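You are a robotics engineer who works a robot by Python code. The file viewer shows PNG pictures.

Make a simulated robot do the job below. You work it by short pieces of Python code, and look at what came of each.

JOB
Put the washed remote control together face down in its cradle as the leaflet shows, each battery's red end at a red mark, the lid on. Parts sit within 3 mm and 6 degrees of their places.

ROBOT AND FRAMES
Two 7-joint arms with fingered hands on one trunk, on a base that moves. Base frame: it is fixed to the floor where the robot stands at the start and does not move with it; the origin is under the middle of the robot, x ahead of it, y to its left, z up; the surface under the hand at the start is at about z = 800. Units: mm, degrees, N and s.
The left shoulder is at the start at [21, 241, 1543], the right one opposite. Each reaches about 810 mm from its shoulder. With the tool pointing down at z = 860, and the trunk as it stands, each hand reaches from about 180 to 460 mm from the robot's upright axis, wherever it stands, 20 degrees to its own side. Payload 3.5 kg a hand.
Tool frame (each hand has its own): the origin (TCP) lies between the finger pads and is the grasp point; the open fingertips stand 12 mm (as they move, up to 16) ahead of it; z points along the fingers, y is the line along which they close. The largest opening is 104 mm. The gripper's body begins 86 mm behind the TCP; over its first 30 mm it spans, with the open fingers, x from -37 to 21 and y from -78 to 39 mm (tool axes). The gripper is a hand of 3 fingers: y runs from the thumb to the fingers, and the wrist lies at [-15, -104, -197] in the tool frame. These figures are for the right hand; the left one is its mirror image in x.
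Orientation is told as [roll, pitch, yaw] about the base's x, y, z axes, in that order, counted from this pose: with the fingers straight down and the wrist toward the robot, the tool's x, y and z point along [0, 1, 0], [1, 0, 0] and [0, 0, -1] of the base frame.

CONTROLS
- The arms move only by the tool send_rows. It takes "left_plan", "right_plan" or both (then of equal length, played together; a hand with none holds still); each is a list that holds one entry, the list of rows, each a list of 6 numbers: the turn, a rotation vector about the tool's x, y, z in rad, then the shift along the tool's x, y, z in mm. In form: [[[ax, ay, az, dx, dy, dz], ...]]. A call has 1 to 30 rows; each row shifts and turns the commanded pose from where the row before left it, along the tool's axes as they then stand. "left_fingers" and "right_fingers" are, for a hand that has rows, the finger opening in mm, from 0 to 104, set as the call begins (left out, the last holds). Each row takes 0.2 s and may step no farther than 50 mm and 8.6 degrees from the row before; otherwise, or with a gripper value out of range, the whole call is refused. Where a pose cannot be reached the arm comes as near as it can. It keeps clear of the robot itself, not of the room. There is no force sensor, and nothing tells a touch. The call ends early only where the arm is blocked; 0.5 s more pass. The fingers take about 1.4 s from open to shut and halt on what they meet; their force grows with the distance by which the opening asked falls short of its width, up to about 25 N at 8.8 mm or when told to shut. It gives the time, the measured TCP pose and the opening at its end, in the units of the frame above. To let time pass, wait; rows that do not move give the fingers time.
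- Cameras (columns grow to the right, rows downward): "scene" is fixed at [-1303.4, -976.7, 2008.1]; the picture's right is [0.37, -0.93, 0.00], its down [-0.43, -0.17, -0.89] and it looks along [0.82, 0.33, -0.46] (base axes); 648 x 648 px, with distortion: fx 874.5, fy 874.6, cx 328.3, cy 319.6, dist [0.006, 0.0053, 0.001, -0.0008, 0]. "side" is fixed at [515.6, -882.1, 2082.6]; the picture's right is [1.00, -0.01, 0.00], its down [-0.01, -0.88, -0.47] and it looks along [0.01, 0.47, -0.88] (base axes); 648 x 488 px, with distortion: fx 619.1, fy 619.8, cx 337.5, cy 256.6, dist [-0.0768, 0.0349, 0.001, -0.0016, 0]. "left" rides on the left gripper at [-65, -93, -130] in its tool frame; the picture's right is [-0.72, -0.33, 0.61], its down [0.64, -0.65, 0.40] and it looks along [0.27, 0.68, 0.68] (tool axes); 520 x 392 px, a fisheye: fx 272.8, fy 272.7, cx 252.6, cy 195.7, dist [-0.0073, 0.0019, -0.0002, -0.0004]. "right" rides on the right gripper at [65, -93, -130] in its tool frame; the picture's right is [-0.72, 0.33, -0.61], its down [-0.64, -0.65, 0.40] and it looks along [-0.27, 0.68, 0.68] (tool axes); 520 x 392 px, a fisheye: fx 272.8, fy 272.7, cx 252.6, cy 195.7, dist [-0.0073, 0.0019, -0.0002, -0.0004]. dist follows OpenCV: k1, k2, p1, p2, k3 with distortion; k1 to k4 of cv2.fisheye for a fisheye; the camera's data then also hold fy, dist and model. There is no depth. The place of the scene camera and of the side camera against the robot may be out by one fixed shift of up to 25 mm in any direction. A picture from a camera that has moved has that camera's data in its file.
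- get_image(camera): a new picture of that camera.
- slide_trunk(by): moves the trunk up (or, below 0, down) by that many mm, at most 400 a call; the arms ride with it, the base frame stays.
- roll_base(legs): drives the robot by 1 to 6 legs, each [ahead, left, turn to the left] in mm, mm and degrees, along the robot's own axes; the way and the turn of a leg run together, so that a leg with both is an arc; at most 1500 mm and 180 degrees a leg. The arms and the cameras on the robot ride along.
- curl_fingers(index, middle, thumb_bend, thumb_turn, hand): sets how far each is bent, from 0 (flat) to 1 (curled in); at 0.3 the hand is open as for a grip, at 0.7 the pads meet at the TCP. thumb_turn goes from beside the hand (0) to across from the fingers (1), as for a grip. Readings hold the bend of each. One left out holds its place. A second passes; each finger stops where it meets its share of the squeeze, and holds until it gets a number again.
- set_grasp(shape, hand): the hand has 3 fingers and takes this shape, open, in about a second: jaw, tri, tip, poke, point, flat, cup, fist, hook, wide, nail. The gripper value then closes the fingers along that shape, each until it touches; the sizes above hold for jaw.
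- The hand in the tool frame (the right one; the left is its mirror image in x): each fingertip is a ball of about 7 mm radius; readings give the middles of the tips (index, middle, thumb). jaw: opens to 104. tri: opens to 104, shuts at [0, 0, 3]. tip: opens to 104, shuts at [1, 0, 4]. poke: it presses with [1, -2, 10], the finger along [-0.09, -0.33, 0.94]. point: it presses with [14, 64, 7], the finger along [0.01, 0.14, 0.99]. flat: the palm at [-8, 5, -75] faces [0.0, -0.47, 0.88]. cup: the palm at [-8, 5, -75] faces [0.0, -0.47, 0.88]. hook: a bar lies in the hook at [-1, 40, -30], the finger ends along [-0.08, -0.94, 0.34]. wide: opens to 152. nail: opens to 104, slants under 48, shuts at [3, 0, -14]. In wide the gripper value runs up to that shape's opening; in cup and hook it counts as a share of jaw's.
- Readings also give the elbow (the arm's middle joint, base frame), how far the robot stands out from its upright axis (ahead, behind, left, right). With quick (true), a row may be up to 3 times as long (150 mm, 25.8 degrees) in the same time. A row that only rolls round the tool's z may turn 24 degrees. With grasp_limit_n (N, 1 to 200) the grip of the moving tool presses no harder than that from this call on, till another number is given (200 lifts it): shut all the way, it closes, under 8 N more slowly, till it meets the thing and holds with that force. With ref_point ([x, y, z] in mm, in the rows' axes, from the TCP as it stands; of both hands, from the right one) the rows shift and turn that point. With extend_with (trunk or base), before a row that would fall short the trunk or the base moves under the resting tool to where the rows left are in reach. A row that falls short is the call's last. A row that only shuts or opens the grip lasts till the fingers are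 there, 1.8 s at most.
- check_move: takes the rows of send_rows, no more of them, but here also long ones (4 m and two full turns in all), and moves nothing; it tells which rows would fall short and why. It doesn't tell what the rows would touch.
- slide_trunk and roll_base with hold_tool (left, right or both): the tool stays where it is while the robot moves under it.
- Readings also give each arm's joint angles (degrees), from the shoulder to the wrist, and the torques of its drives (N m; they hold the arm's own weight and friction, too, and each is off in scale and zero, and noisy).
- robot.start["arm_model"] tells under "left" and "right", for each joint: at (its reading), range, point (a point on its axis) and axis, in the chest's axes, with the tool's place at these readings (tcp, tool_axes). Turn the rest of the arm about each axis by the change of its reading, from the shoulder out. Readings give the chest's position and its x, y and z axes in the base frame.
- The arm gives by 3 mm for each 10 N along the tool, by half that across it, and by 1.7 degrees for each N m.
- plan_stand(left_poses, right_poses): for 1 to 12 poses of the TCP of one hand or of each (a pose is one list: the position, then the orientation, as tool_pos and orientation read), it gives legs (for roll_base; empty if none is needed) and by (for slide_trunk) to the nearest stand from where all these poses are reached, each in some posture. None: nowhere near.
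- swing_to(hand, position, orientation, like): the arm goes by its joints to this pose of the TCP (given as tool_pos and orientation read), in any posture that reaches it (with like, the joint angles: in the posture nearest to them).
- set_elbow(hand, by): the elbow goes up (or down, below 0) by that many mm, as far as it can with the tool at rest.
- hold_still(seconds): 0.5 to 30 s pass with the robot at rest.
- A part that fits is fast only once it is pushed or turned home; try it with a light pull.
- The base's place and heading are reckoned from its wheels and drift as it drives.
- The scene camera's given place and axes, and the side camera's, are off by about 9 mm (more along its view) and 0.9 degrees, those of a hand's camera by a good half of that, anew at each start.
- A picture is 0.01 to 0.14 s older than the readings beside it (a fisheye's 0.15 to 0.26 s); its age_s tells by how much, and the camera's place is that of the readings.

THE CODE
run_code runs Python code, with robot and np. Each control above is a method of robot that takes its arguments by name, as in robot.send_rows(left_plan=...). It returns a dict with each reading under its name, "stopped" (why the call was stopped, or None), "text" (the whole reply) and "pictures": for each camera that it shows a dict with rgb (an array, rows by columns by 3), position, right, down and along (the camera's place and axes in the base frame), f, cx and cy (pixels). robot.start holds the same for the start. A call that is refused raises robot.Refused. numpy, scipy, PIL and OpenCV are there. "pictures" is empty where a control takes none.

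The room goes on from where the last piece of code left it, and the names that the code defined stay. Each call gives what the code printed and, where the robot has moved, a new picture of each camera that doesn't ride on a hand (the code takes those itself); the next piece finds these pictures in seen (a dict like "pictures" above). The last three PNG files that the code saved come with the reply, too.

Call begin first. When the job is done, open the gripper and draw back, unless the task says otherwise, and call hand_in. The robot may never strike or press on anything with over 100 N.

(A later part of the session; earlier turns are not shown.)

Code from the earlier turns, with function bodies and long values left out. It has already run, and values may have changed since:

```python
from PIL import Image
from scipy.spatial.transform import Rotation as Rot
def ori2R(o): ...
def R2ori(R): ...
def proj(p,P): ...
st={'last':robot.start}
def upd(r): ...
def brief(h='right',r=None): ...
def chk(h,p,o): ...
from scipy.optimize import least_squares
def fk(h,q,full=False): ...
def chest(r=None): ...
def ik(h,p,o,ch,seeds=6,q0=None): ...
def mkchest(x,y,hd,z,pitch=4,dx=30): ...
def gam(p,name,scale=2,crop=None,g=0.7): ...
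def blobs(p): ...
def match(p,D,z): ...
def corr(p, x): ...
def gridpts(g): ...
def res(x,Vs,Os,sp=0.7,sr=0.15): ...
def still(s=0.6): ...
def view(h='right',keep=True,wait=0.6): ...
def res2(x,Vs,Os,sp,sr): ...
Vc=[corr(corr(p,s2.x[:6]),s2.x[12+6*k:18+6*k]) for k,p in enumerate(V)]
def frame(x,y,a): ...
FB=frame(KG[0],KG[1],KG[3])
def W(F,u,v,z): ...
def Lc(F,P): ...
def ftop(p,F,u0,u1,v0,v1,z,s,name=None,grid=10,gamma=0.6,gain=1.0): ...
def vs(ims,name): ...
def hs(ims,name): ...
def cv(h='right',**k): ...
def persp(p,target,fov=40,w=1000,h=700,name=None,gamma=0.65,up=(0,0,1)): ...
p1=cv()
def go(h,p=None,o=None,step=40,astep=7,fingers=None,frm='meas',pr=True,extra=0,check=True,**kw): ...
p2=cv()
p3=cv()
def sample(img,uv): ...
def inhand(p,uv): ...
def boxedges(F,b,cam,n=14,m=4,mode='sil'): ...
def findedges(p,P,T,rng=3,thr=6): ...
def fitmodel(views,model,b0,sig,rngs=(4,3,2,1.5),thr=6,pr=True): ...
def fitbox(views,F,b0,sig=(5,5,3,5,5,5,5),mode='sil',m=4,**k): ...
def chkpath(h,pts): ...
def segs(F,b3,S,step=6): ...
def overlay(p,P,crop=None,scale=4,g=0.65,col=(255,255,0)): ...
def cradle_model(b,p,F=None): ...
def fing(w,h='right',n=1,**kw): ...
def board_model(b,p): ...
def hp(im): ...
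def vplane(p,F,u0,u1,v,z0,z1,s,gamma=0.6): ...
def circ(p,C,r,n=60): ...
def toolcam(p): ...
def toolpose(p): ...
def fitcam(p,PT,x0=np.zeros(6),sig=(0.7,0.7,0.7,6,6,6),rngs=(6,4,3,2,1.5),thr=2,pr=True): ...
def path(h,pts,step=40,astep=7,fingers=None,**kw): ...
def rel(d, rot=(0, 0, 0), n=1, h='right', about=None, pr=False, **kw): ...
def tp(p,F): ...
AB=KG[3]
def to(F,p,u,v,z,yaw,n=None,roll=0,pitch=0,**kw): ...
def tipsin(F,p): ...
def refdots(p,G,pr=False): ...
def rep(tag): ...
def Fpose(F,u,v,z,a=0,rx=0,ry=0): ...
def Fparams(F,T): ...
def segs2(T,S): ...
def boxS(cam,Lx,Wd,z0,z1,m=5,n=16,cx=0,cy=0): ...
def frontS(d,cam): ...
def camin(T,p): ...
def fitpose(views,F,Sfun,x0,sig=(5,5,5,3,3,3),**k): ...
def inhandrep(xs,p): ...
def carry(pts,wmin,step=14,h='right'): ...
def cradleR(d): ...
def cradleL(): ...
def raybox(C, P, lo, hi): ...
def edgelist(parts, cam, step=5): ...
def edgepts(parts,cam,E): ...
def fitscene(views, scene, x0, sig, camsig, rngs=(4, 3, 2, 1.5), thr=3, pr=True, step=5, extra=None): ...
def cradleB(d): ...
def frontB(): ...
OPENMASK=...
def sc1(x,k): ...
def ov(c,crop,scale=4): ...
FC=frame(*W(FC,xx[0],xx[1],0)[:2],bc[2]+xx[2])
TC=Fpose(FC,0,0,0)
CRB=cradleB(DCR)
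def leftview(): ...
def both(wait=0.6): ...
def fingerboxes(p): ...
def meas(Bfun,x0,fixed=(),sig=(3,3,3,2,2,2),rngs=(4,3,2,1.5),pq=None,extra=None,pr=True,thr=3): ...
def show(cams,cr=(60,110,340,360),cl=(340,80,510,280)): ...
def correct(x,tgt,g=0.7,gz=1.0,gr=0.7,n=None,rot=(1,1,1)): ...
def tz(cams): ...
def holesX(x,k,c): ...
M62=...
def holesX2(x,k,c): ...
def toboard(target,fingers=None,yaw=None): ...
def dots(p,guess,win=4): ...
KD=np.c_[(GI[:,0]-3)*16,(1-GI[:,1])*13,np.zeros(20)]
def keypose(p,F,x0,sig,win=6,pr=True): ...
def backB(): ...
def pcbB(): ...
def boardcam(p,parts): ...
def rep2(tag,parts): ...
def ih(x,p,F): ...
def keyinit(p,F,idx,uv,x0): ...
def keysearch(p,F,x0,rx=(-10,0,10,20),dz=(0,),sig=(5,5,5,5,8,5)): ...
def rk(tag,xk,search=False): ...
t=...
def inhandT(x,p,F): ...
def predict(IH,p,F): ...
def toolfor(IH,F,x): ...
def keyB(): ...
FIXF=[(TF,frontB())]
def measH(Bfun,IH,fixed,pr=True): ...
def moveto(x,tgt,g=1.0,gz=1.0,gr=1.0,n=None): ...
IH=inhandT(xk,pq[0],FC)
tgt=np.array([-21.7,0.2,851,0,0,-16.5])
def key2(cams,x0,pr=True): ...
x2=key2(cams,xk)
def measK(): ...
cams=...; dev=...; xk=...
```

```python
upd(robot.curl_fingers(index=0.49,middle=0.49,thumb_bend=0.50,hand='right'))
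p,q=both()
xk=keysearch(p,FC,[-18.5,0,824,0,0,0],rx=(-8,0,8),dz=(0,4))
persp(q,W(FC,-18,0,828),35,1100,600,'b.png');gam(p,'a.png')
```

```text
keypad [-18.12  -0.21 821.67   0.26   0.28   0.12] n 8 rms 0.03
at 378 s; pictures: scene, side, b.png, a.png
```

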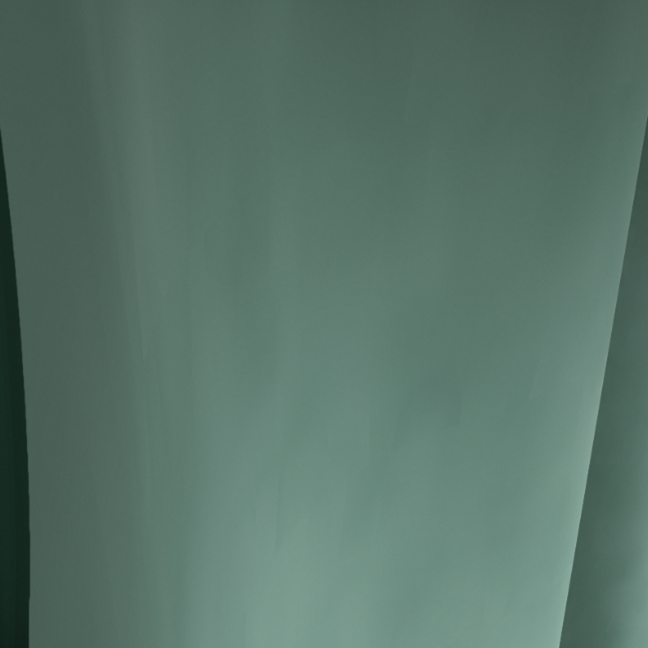

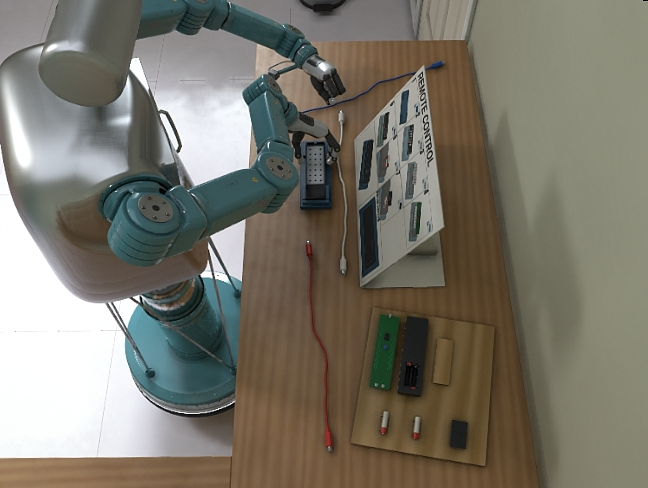

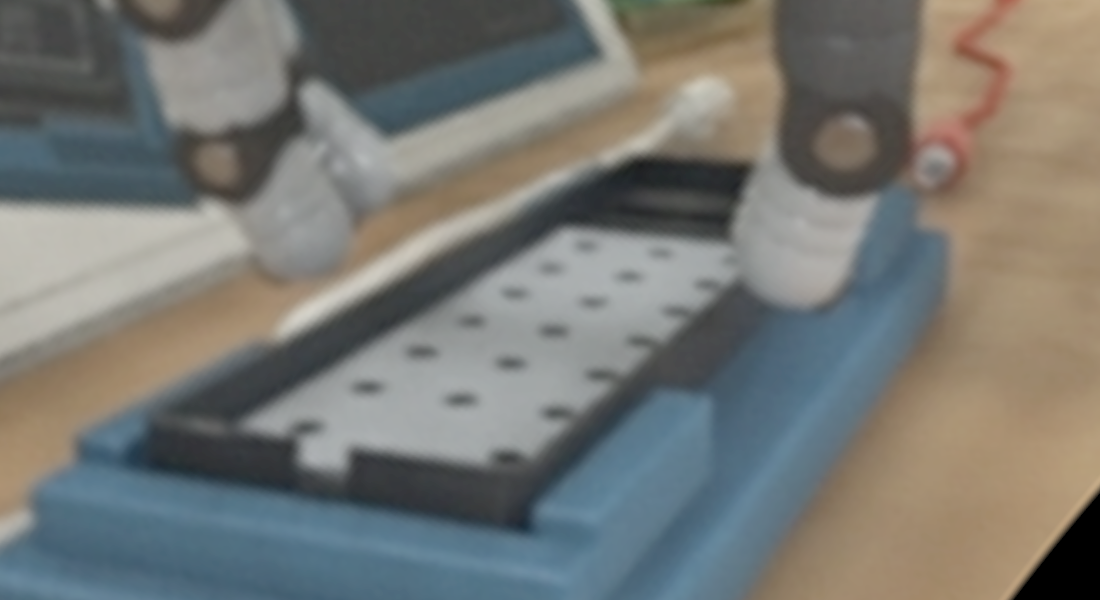

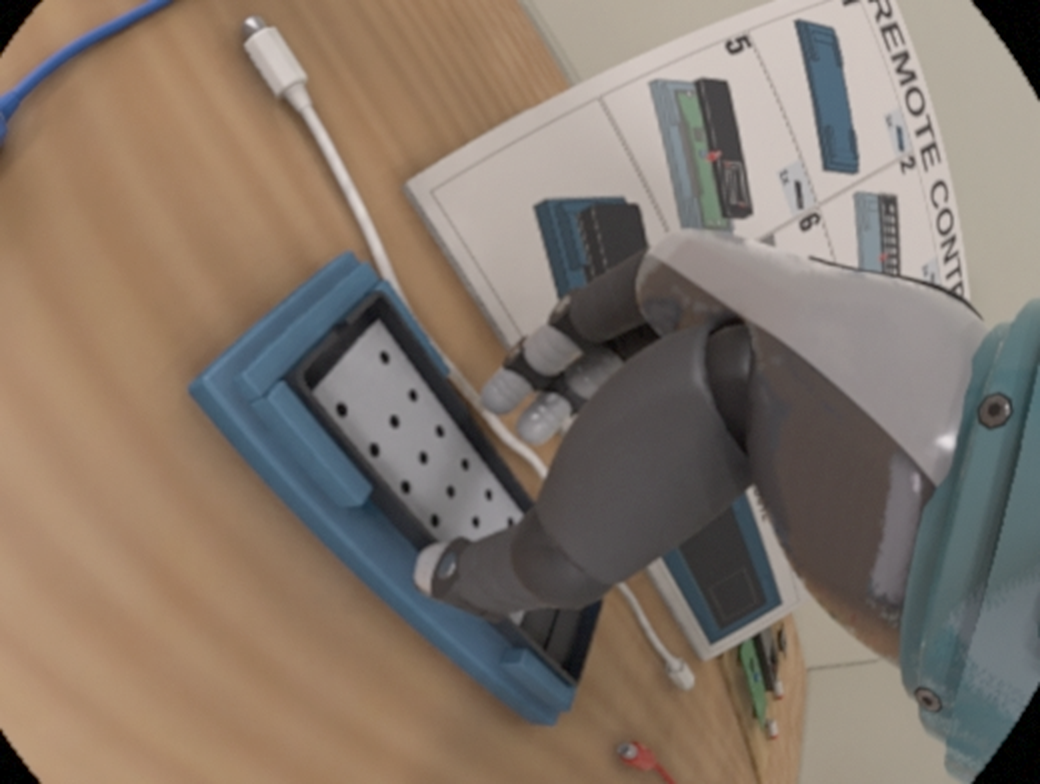

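```python
rel([0,0,30],n=4)
go('right',W(FC,70,25,870),[0,18,0]);v=cv(keep=False);v['mask']=M62
_,c=fitscene([v,leftview()],lambda x,k:[(TC,CRB),(Fpose(FC,*x),frontB())],[-0.5,0.2,819.35,0,0,0],[1,1,.3,1,.3,.3],[(0.08,0.7),(0.15,0.7)],rngs=(3,2,1.5))
xK=key2(c,[-18.3,0,822.4,0,0,0]);ftop(c[0],FC,-105,105,-42,42,825,5.5,'a.png')
upd(robot.set_grasp(shape='tri',hand='right'))
toboard(W(FB,70,-90,885),62)
VB2=[]
for pp,o in [(W(FB,70,-90,885),[0,0,AB]),(W(FB,100,-70,890),[0,18,AB]),(W(FB,90,-130,875),[0,-20,AB-10]),(W(FB,190,-50,875),[0,5,AB]),(W(FB,200,-30,875),[0,-12,AB+25])]:
    try:
        go('right',pp,o,pr=False);v=cv(keep=False);v['mask']=M62;VB2.append(v)
    except RuntimeError as e: print(e)
def lidB(): return [((-26.9,-15.8,-1.3),(26.9,15.8,0),0.05,1)]
def scB(x,k):
    return [(Fpose(FB,x[0],x[1],x[2],x[3]),[((-x[4]/2,-x[5]/2,0),(x[4]/2,x[5]/2,x[6]),x[7],1)]),(Fpose(FB,x[8],x[9],x[10],x[11]),[((-x[12]/2,-x[13]/2,-x[14]),(x[12]/2,x[13]/2,0),0.05,1)]),(Fpose(FB,x[15],x[16],x[17],x[18]),[((-x[19]/2,-x[20]/2,-x[21]),(x[19]/2,x[20]/2,0),0.05,1)])]
xb2,cb=fitscene(VB2,scB,[-1,-56.5,810.6,-0.5,170,48,15,0.5,-1,-119.5,818.4,-0.5,164,42.6,1.2,147,50,817.5,-0.5,53.7,31.6,1.3],[3,3,2,1,2,1,2,.3,3,3,2,1,2,1,.5,3,3,2,1,1,1,.5],[(0.08,0.7)]*len(VB2),rngs=(5,4,3,2,1.5))
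vs([ftop(cb[1],FB,-100,105,-150,-20,818.4,5)],'b.png');gam(cb[2],'c.png')
```

```text
right t 380.4 pos [487.1, -21.5, 869.2] ori [0.1, 18.1, 0.2] w 53.8 stopped None
fit [  2.1    0.12 819.59   0.03   0.59   0.15] sd [0.2  0.07 0.13 0.08 0.23 0.12] n 352 med 0.15
dots2 [-17.34  -0.2  822.7    0.13  -1.46  -0.01] [13, 5] cam shifts [ 1.25  0.19 -1.17] [ 0.13  0.4  -0.11]
right t 386.0 pos [623.4, -495.5, 885.7] ori [-0.1, 0.0, -10.6] w 62.2 stopped None
fit [  -0.36  -58.35  810.94    0.34  169.49   47.93   15.8     0.78   -0.85 -119.29  819.5    -0.58  162.84   42.31    0.81  148.14   50.71  818.02
   -0.43   53.77   30.3     0.84] sd [0.41 0.46 0.6  0.05 0.51 0.2  0.3  0.28 0.4  0.36 0.57 0.05 0.47 0.14 0.17 0.42 0.82 0.69 0.36 0.26 0.46 0.37] n 732 med 0.09
at 396 s; pictures: scene, side, a.png, b.png, c.png
```

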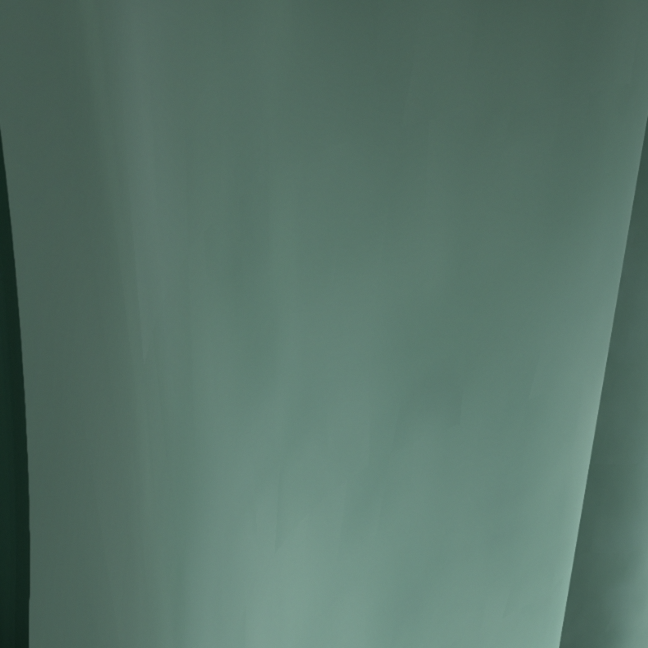

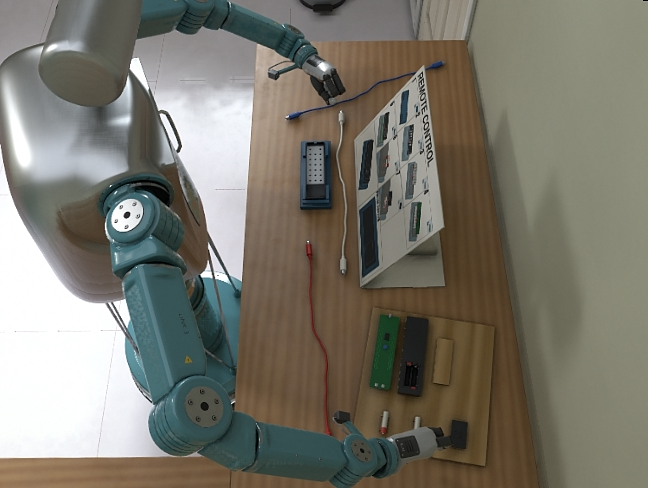

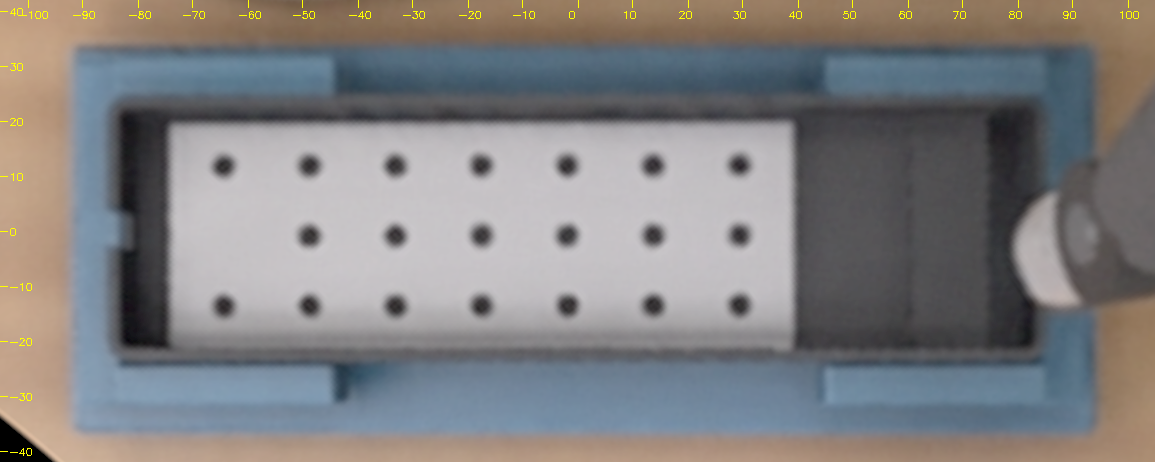

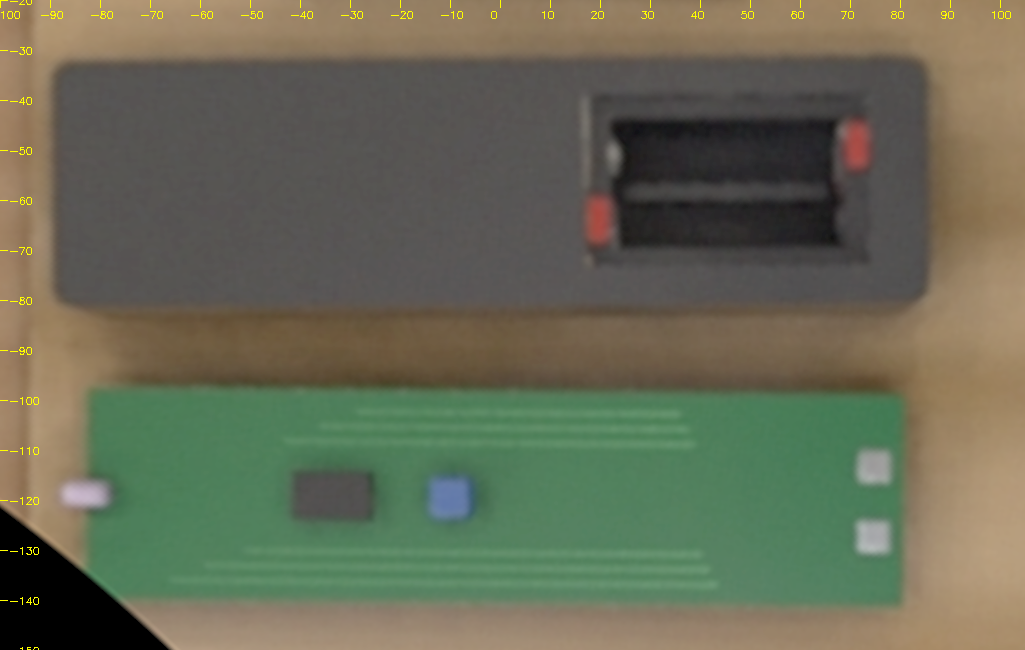

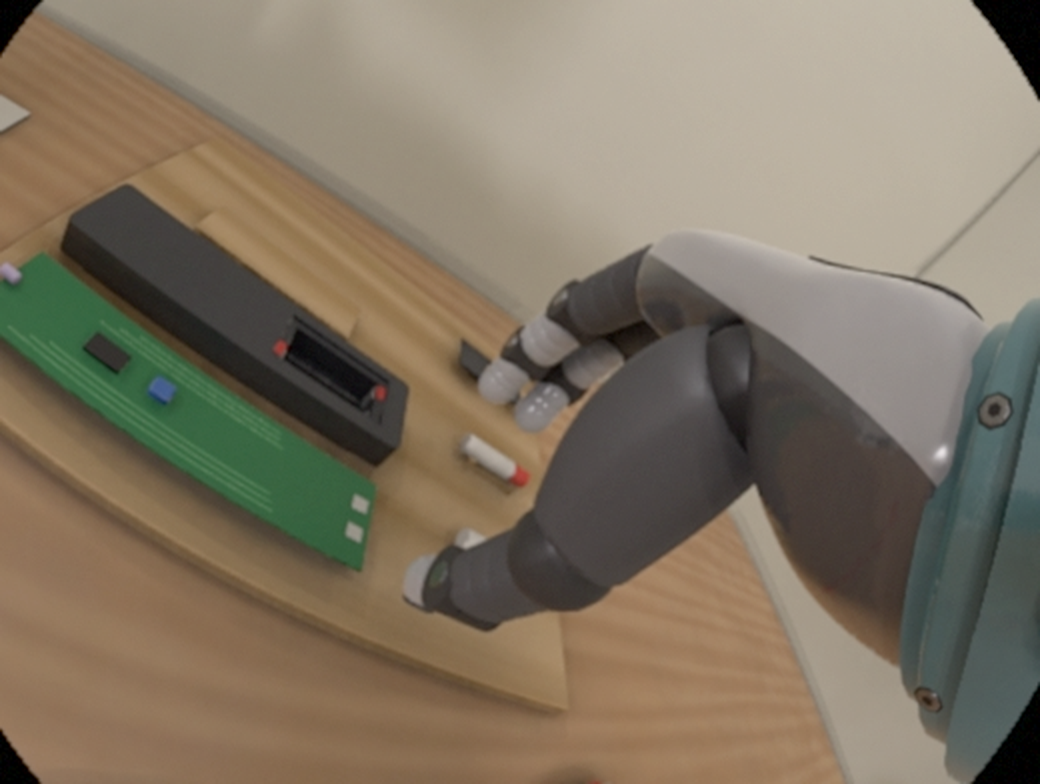

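```python
DB=xb2[4:8].copy();DP=xb2[12:15].copy()
def backB(): return [((-DB[0]/2,-DB[1]/2,0),(DB[0]/2,DB[1]/2,DB[2]),DB[3],1)]
def pcbB(): return [((-DP[0]/2,-DP[1]/2,-1.0),(DP[0]/2,DP[1]/2,0),0.05,1)]
XB=np.array([xb2[0],xb2[1],xb2[2],xb2[3],0,0]);XP=np.array([xb2[8],xb2[9],xb2[10],xb2[11],0,0])
def mb(tag,XB,XP,rngs=(5,4,3,2,1.5)):
    p=cv(keep=False);fb=fingerboxes(p)
    x,c=fitscene([p],lambda x,k:[(Fpose(FB,x[0],x[1],XB[2],x[2]),backB()),(Fpose(FB,x[3],x[4],XP[2],x[5]),pcbB()),fb],[XB[0],XB[1],XB[3],XP[0],XP[1],XP[3]],[3,3,2,.5,.5,.3],[(0.08,0.8)],rngs=rngs,pr=False)
    t=tipsin(FB,c[0]);print(tag,'back',x[:3],'pcb',x[3:],'thumb',t[2],'idx',t[0],'w',st['last']['right_width'])
    return c[0],np.array([x[0],x[1],XB[2],x[2],0,0]),t
go('right',W(FB,60,-50,875),[0,0,AB],fingers=72)
go('right',W(FB,0,-48,845),[0,0,AB])
p,XB,t=mb('hover',XB,XP)
rel(FB[1]*(XB[0]+3-t[2,0])*0.8+FB[2]*(XB[1]-24-9-t[2,1])+[0,0,833-t[2,2]],n=3);p,XB,t=mb('833',XB,XP)
rel(FB[2]*(XB[1]-24-9-t[2,1])*0.6+[0,0,825.2-t[2,2]],n=3);p,XB,t=mb('825',XB,XP)
gam(p,'a.png')
```

```text
Traceback (most recent call last):
  File "code79", line 11, in <module>
    go('right',W(FB,60,-50,875),[0,0,AB],fingers=72)
    ~~^^^^^^^^^^^^^^^^^^^^^^^^^^^^^^^^^^^^^^^^^^^^^^
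  File "code19", line 9, in go
    if 'every row is in reach' not in c['text']: raise RuntimeError(c['text'])
                                                 ^^^^^^^^^^^^^^^^^^^^^^^^^^^^^
RuntimeError: right hand would fall short: row 1 (row 1: the arm can't take that pose from this posture; short by 7.0 mm and 1.0 degrees; another posture of the arm reaches the last pose; with extend_with the robot looks for a place from which the rows are in reach)
right fingertips at the last pose, as now bent (base frame): [[705.0, -491.0, 871.0], [702.0, -509.0, 871.0], [628.0, -486.0, 872.0]]
at 396 s; pictures: scene, side
```

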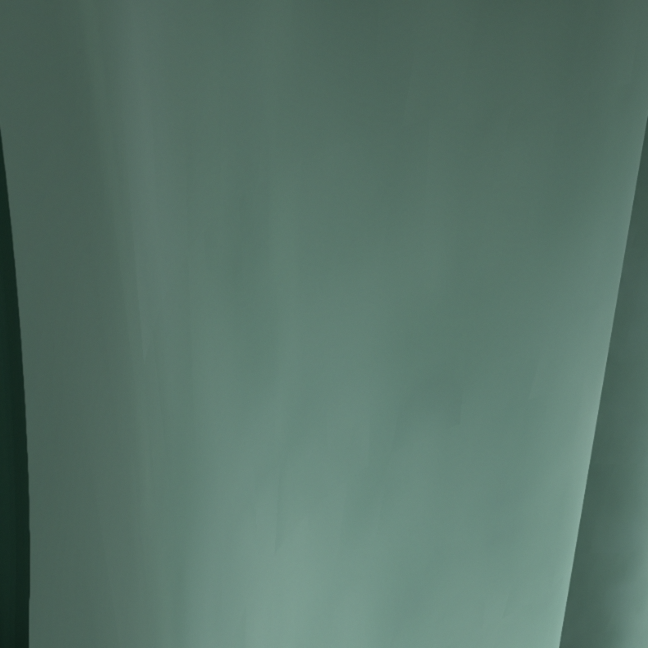

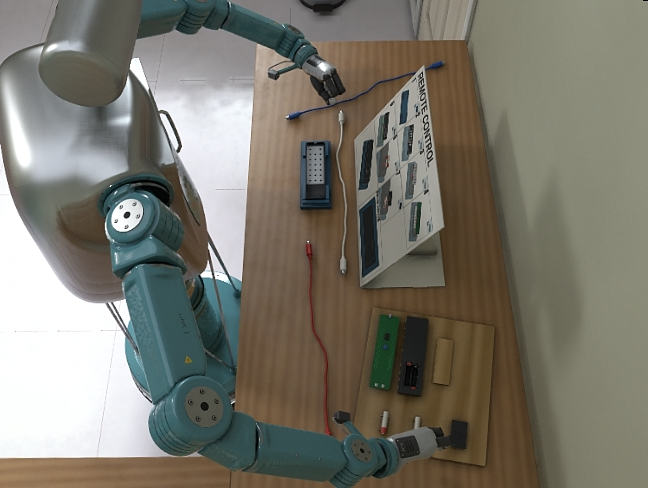

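```python
print(st['last']['right_joint angles'])
chk('right',W(FB,190,-50,875),[0,5,AB])
chk('right',W(FB,200,-30,875),[0,5,AB+25])
chk('right',W(FB,150,-30,875),[0,0,AB+25])
```

```text
[112.1, 98.6, -143.8, 76.3, 165.0, -13.4, -77.9]
every row is in reach
right fingertips at the last pose, as now bent (base frame): [[681.0, -619.0, 867.0], [678.0, -637.0, 867.0], [604.0, -614.0, 875.0]]
every row is in reach
right fingertips at the last pose, as now bent (base frame): [[695.0, -616.0, 867.0], [699.0, -634.0, 867.0], [623.0, -645.0, 875.0]]
every row is in reach
right fingertips at the last pose, as now bent (base frame): [[704.0, -567.0, 871.0], [709.0, -585.0, 871.0], [632.0, -595.0, 872.0]]
at 396 s; pictures: scene, side
```

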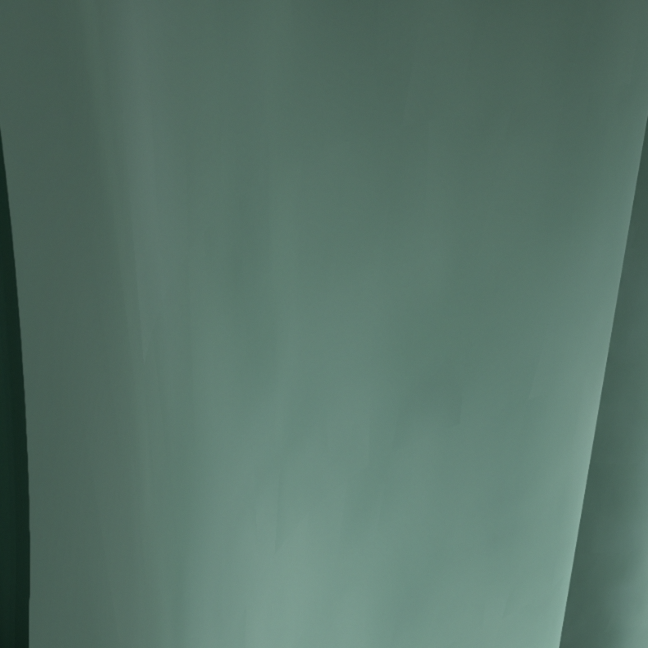

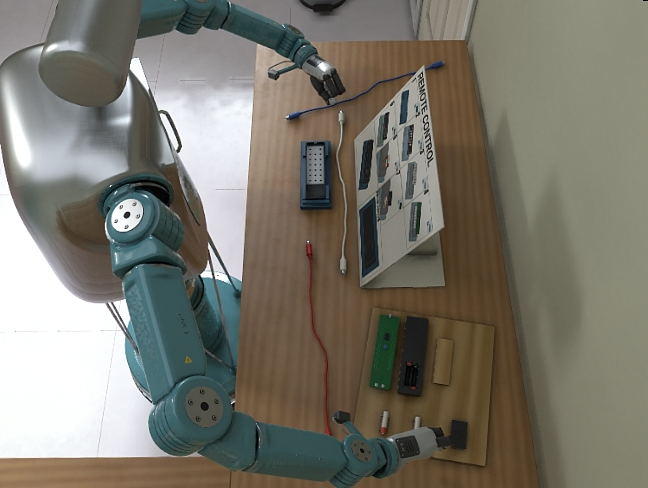

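```python
go('right',W(FB,190,-50,885),[0,5,AB]);print(st['last']['right_joint angles'],st['last']['right_elbow'])
go('right',W(FB,100,-50,885),[0,0,AB],fingers=72);print(st['last']['right_joint angles'],st['last']['right_elbow'])
r=upd(robot.set_elbow(hand='right',by=-90));print(r['right_joint angles'],r['right_elbow'],r['stopped']);brief()
```

```text
right t 397.2 pos [642.6, -622.6, 884.1] ori [-0.1, 4.8, -10.5] w 62.2 stopped None
[49.1, 96.1, -78.7, 88.8, 69.2, -27.6, 44.3] [321.6, -644.4, 1245.9]
right t 398.2 pos [659.0, -530.9, 886.6] ori [-0.1, 0.0, -10.5] w 71.7 stopped None
[50.9, 91.1, -76.6, 101.8, 41.5, -39.0, 73.4] [339.4, -634.4, 1232.0]
[60.1, 92.0, -84.7, 102.7, 42.6, -39.6, 72.3] [338.6, -635.0, 1223.4] None
right t 400.2 pos [658.4, -532.3, 886.5] ori [0.0, 0.1, -10.6] w 71.7 stopped None
at 400 s; pictures: scene, side
```

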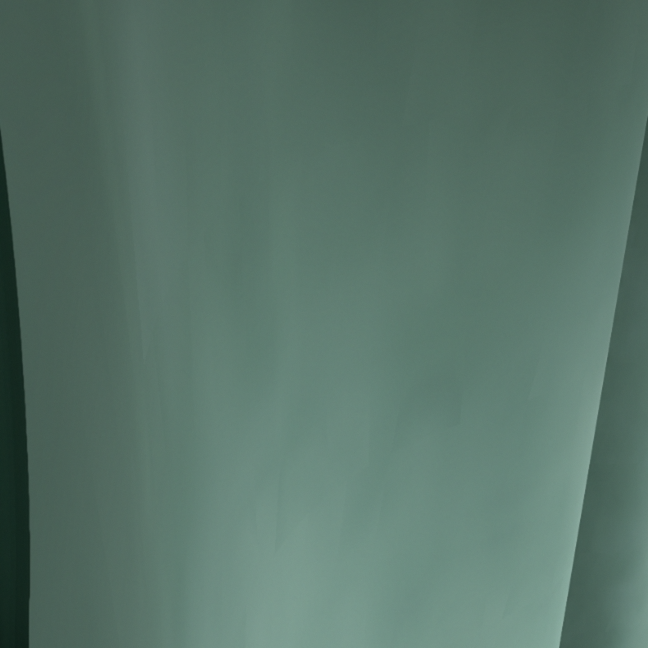

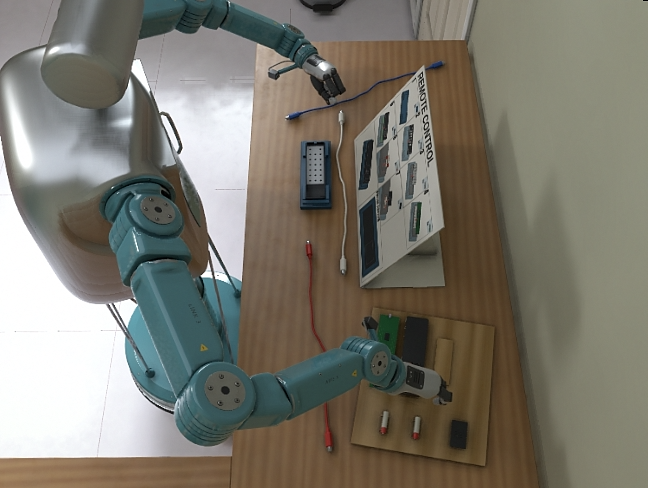

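```python
go('right',W(FB,0,-48,848),[0,0,AB]);print(st['last']['right_joint angles'],st['last']['right_elbow'],st['last']['chest position'])
r=upd(robot.set_elbow(hand='right',by=-70));print(r['right_joint angles'],r['right_elbow'],r['stopped'],r['chest position']);brief()
p,XB,t=mb('hover',XB,XP)
rel(FB[1]*(XB[0]+3-t[2,0])*0.8+FB[2]*(XB[1]-24-9-t[2,1])+[0,0,833-t[2,2]],n=3);p,XB,t=mb('833',XB,XP)
rel(FB[2]*(XB[1]-24-9-t[2,1])*0.6+[0,0,825.2-t[2,2]],n=3);p,XB,t=mb('825',XB,XP)
gam(p,'a.png')
```

```text
right t 401.3 pos [681.3, -434.4, 846.5] ori [0.1, -0.2, -10.1] w 71.7 stopped None
[58.8, 75.6, -84.0, 99.9, 32.1, -49.8, 84.0] [394.0, -597.3, 1178.3] [103.5, -145.9, 1239.9]
[18.4, 67.1, -31.8, 99.6, 29.8, -57.9, 66.9] [360.8, -595.7, 1116.5] None [104.1, -146.8, 1241.8]
right t 402.9 pos [681.5, -434.8, 846.2] ori [0.2, -0.1, -10.1] w 71.7 stopped None
hover back [ -0.52 -58.29   0.47] pcb [  -1.12 -119.27   -0.49] thumb [  0.58 -89.55 843.4 ] idx [ -9.25  -3.83 842.77] w 71.7
833 back [ -0.28 -58.56   0.41] pcb [  -0.94 -119.52   -0.6 ] thumb [  0.66 -92.16 834.  ] idx [ -9.12  -6.43 833.36] w 71.7
825 back [ -0.27 -58.37   0.34] pcb [  -1.03 -119.81   -0.49] thumb [  1.38 -91.51 825.48] idx [ -8.31  -5.77 824.93] w 71.7
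at 407 s; pictures: scene, side, a.png
```

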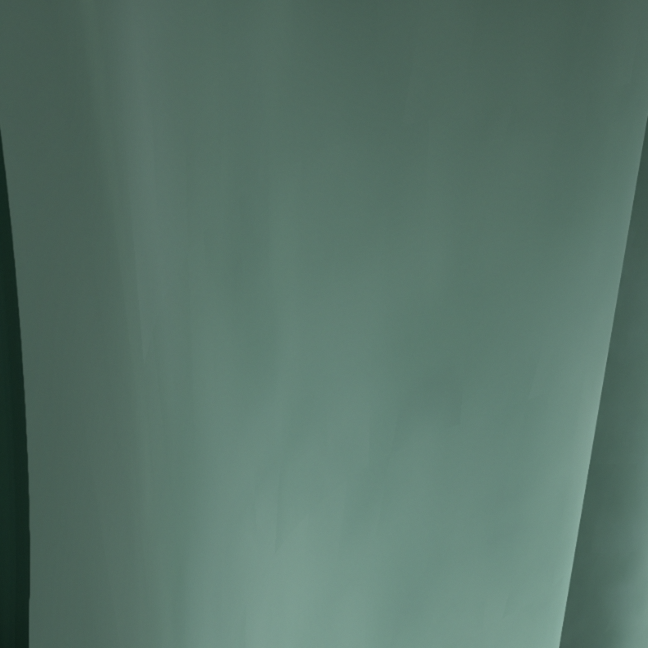

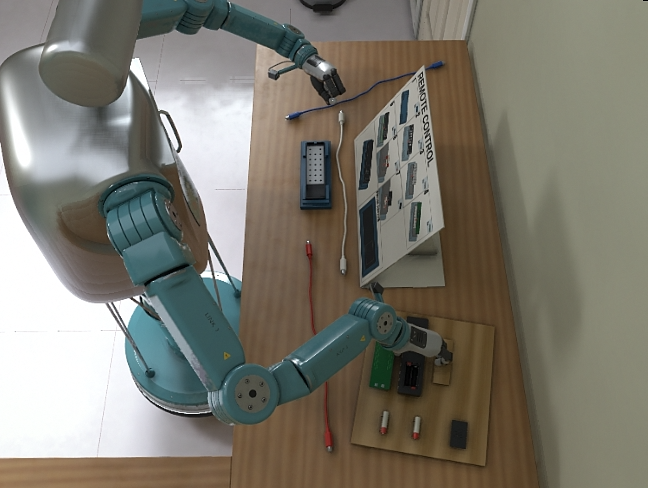

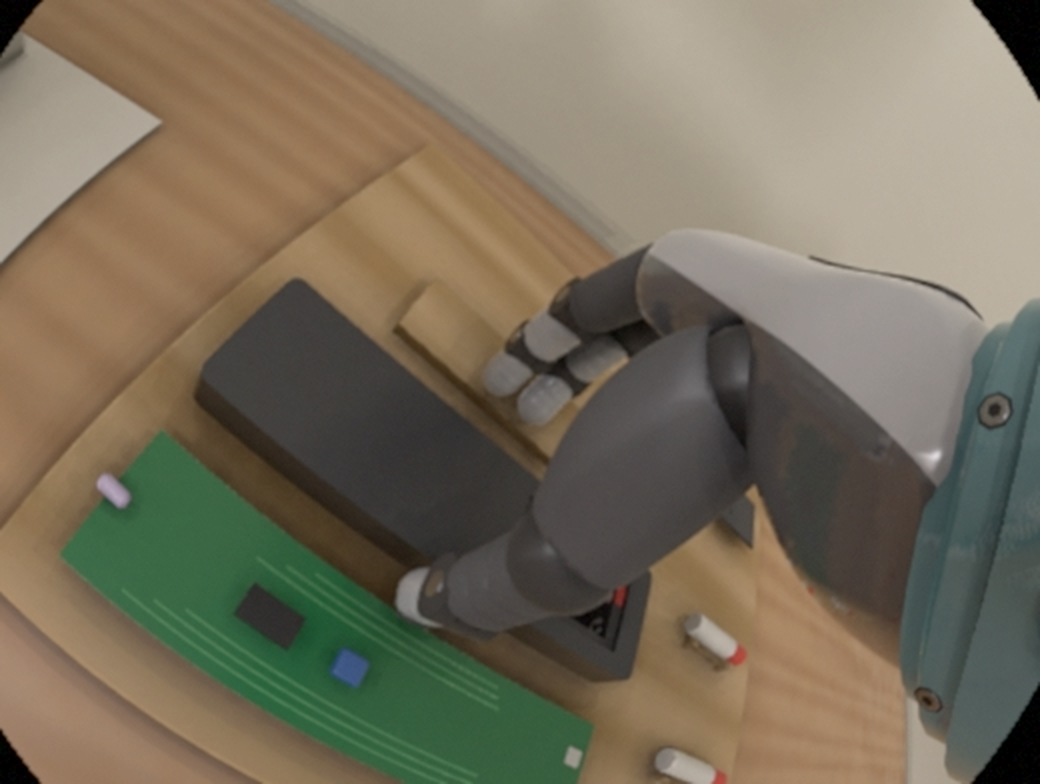

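```python
rel(FB[2]*1.5+[0,0,-1.3],n=2)
rel(FB[2]*4+[0,0,-1.2],n=3);XB[1]+=3;p,XB,t=mb('push',XB,XP)
for i in range(2):
    rel(FB[2]*4.5,n=3);XB[1]+=4.5;p,XB,t=mb('push',XB,XP)
    if abs(XB[3])>4: break
rel(FB[2]*-2.5);rel([0,0,22],n=3)
fing(52);p,XB,t=mb('up',XB,XP)
gam(p,'a.png')
```

```text
push back [ -0.07 -55.47   0.03] pcb [  -1.01 -119.66   -0.45] thumb [  0.4  -87.84 823.01] idx [ -9.1   -0.6  822.88] w 72.1
push back [ -0.42 -50.4   -0.23] pcb [  -1.35 -119.67   -0.45] thumb [  0.2  -82.81 822.71] idx [ -9.33   4.42 822.52] w 71.6
push back [  0.61 -45.37  -1.21] pcb [  -0.96 -119.96   -0.43] thumb [  1.25 -77.76 823.32] idx [ -8.26   9.48 823.05] w 71.9
up back [  0.68 -45.08  -1.36] pcb [  -0.98 -119.48   -0.5 ] thumb [  0.47 -70.17 843.85] idx [ -8.45  -3.43 844.11] w 51.3
at 415 s; pictures: scene, side, a.png
```

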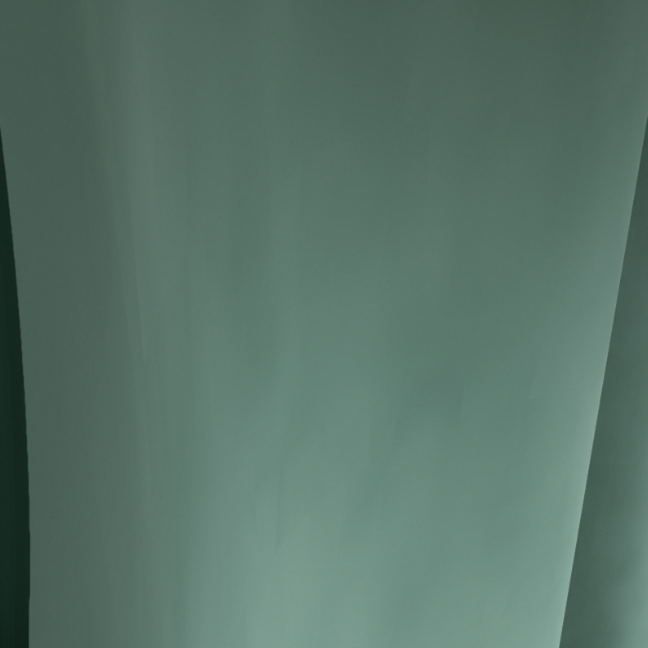

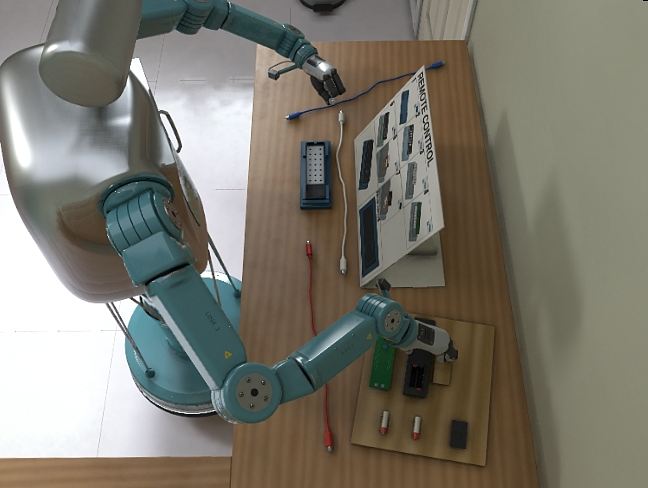

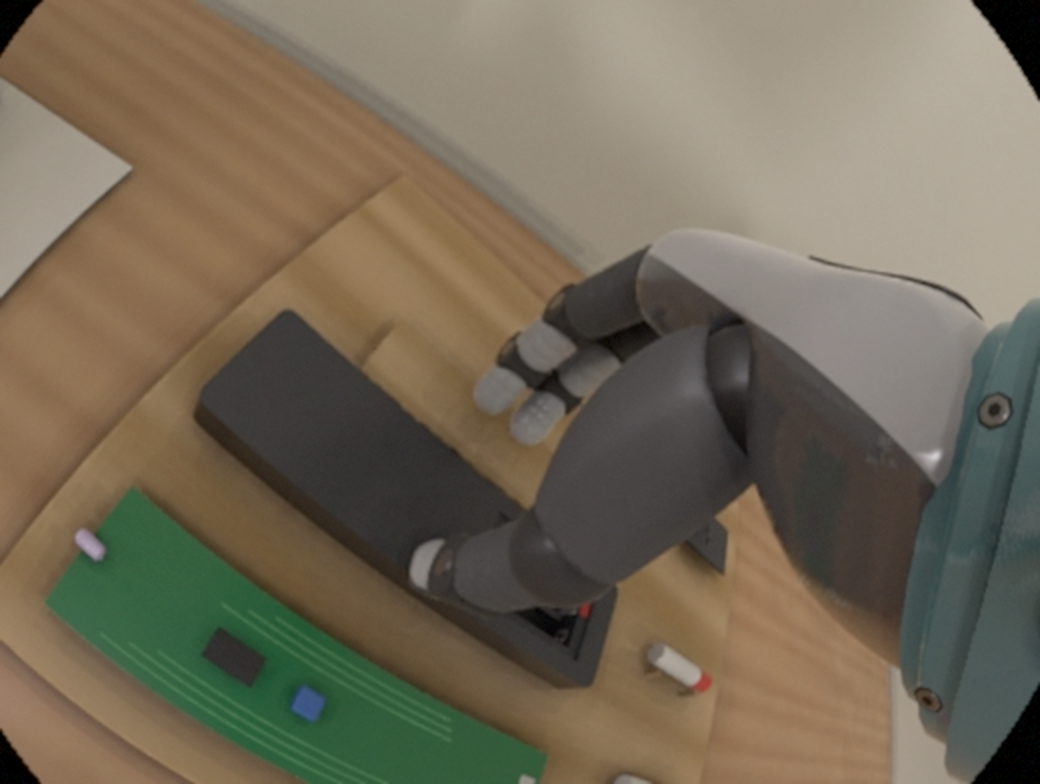

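```python
# refine a feature model of the circuit board on the first, well calibrated views
def pcbS(d):
    Lx,Wd,cu,cl,cw,ch,bu,bl,bh,pu,pv,pl,pw=d
    S=[((-Lx/2+4,s*Wd/2,0),(Lx/2-4,s*Wd/2,0),24) for s in (1,-1)]+[((s*Lx/2,t*6,0),(s*Lx/2,t*18,0),4) for s in (1,-1) for t in (1,-1)]
    return S
def pcbfull(d):
    Lx,Wd,th,cu,cl,cw,ch,bu,bl,bw,bh,pu,pv,pl,pw=d
    return [((-Lx/2,-Wd/2,-th),(Lx/2,Wd/2,0),0.02,1),((cu-cl/2,-cw/2,0.75),(cu+cl/2,cw/2,ch),0.02,0),((bu-bl/2,-bw/2,0.75),(bu+bl/2,bw/2,bh),0.02,0),((-Lx/2-5,-3,-0.5),(-Lx/2+5,3,5.5),0,0)]
def pcbX(T,d,cam):
    Lx,Wd,th,cu,cl,cw,ch,bu,bl,bw,bh,pu,pv,pl,pw=d
    S=boxS(cam,cl,cw,0,ch,1.5,4,cu)+boxS(cam,bl,bw,0,bh,1.5,2,bu)
    for s in (1,-1): S+=boxS(cam,pl,pw,0,0.3,1.5,2,pu,s*pv)
    S=[(a,b,3) for a,b,n in S]
    return segs2(T,S)
for v in Vc+[p1,p2]: v['mask']=OPENMASK
p3['mask']=np.array([(215,220),(250,180),(320,110),(520,140),(520,392),(440,392),(370,250),(290,280),(215,262)])
vsel=[Vc[k] for k in (1,3,4,7,8,9,10,11)]+[p3]
T00=Fpose(FB,0.2,-125,818.5)
d0=[163.5,42.5,1.4,-32,16,10,2,-8,8,8,3,76,7,7,7]
xq,cq=fitscene(vsel,lambda x,k:[(Fpose(FB,*x[:4]),pcbfull(x[4:]))],[0.2,-125,818.7,0]+d0,[2,2,2,1,2,1,.7,2,2,2,1,2,2,2,1.5,2,1,1,1],[(0.02,0.15)]*8+[(0.08,0.7)],rngs=(3,2,1.5,1.5),extra=lambda x,k,c:pcbX(Fpose(FB,*x[:4]),x[4:],camin(T00,c)))
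Image.fromarray(ov(cq[-1],(0,100,200,300),5)).save('a.png')
```

```text
fit [   0.25 -124.97  818.44   -0.11  163.61   42.53    0.58  -32.03   15.93   10.25    1.64   -8.86    6.78    7.51    3.14   75.73    6.99    6.38
    6.35] sd [0.09 0.07 0.26 0.03 0.21 0.07 0.1  0.09 0.12 0.14 0.17 0.08 0.12 0.19 0.18 0.11 0.06 0.09 0.11] n 751 med 0.1
at 415 s; pictures: a.png
```

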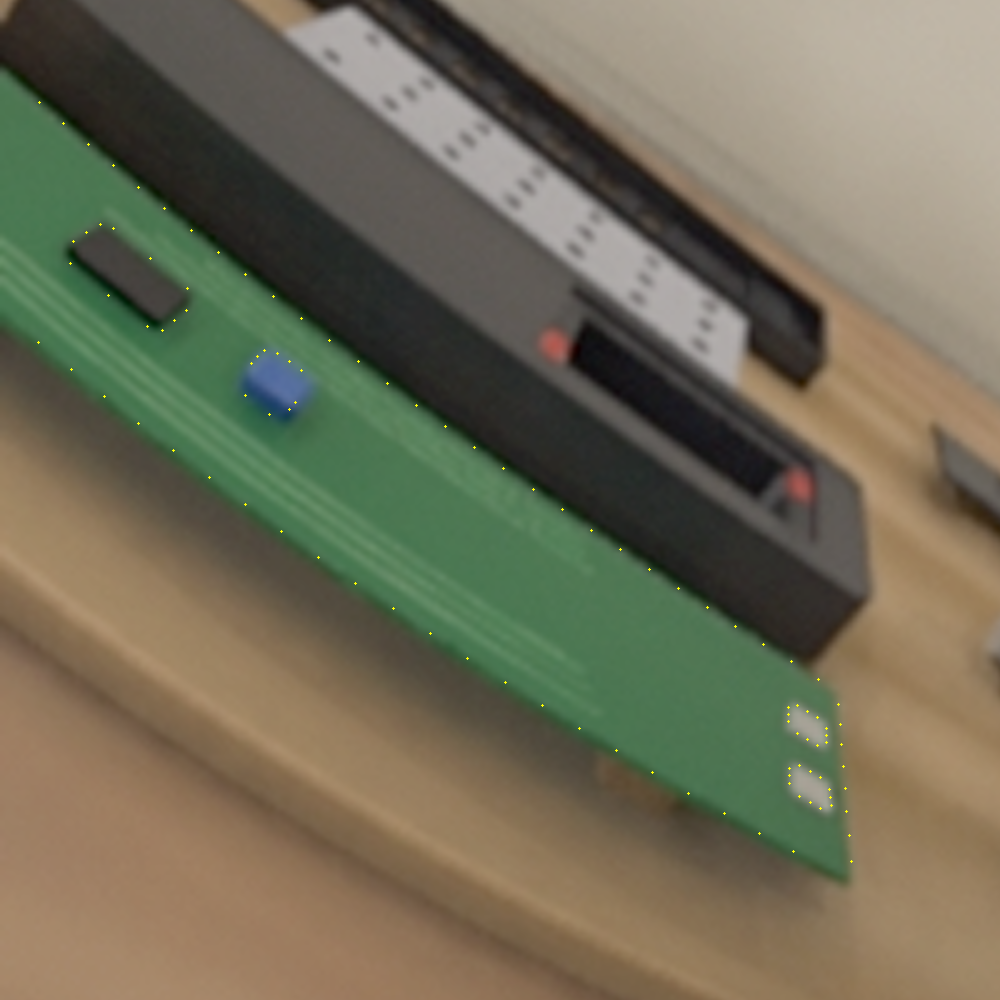

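```python
DPF=xq[4:].copy();DPF[2]=0.8
def pcbB(): return pcbfull(DPF)
def partpose(p,F,Bf,x0,sig,Xf=None,rngs=(4,3,2,1.5),fixed=(),pr=False,thr=3):
    T0=Fpose(F,*x0);fb=fingerboxes(p)
    ex=None if Xf is None else (lambda x,k,c:Xf(Fpose(F,*x),camin(T0,c)))
    x,c=fitscene([p],lambda x,k:[(Fpose(F,*x),Bf),fb,*fixed],np.array(x0,float),sig,[(0,0)],rngs=rngs,extra=ex,pr=pr,thr=thr)
    return x,c[0]
pX=lambda T,cam:pcbX(T,DPF,cam)
def rp(tag,x,Bf,Xf,sig=(3,3,2,2,0.2,0.2),rngs=(5,4,3,2,1.5)):
    p=cv(keep=False);x,c=partpose(p,FB,Bf,x,sig,Xf,rngs)
    T=Fpose(FB,*x);P,Rt=toolpose(p);t=(P+np.array(st['last']['right_fingertips'])@Rt.T-T[0])@T[1]
    print(tag,x,'tool',Lc(FB,P),R2ori(Rt),'w',st['last']['right_width'],st['last']['right_bend'][:3],'tq',st['last']['right_joint torques'][:2],'\n   tips in part frame: thumb',t[2],'idx',t[0],'mid',t[1],'| in hand',Rt.T@(T[0]-P));return c,x,t
upd(robot.curl_fingers(index=0.485,middle=0.485,thumb_bend=0.525,thumb_turn=1.0,hand='right'))
XP=np.array([-1,-119.5,818.5,-0.5,0,0]);IHK=IH
o_p=Rot.from_rotvec(FB[1]*np.radians(1.2)).as_matrix()@ori2R([0,0,AB-0.5])
go('right',W(FB,-1.5,-121,840),o_p)
p,XP,t=rp('hover',XP,pcbB(),pX)
rel(FB[1]*(-1.0-t[2,0])*0.7+FB[2]*(-(t[2,1]+(t[0,1]+t[1,1])/2)/2-0.3)*0.8+[0,0,-12],n=4);p,XP,t=rp('828',XP,pcbB(),pX)
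Image.fromarray(ov(p,(60,110,340,360))).save('a.png')
```

```text
right t 417.4 pos [607.3, -418.3, 841.6] ori [-0.1, -1.1, -11.0] w 52.6 stopped None
hover [  -1.99 -120.23  817.84   -0.41   -0.19   -0.17] tool [  -2.79 -121.25  841.21] [ -0.04  -0.84 -11.07] w 52.6 [0.48, 0.48, 0.51] tq [4.73, 12.76] 
   tips in part frame: thumb [ -0.82 -33.83  19.28] idx [-6.82 33.29 20.1 ] mid [10.08 34.13 20.37] | in hand [-0.77  0.68 23.38]
828 [  -0.98 -120.81  819.89   -0.41   -0.29   -0.24] tool [  -1.36 -121.97  830.  ] [ -0.17  -0.99 -11.09] w 52.6 [0.48, 0.48, 0.51] tq [4.28, 13.76] 
   tips in part frame: thumb [ -0.45 -33.93   5.87] idx [-6.42 33.19  6.97] mid [10.49 34.02  7.27] | in hand [-0.34  0.99 10.13]
at 420 s; pictures: scene, side, a.png
```

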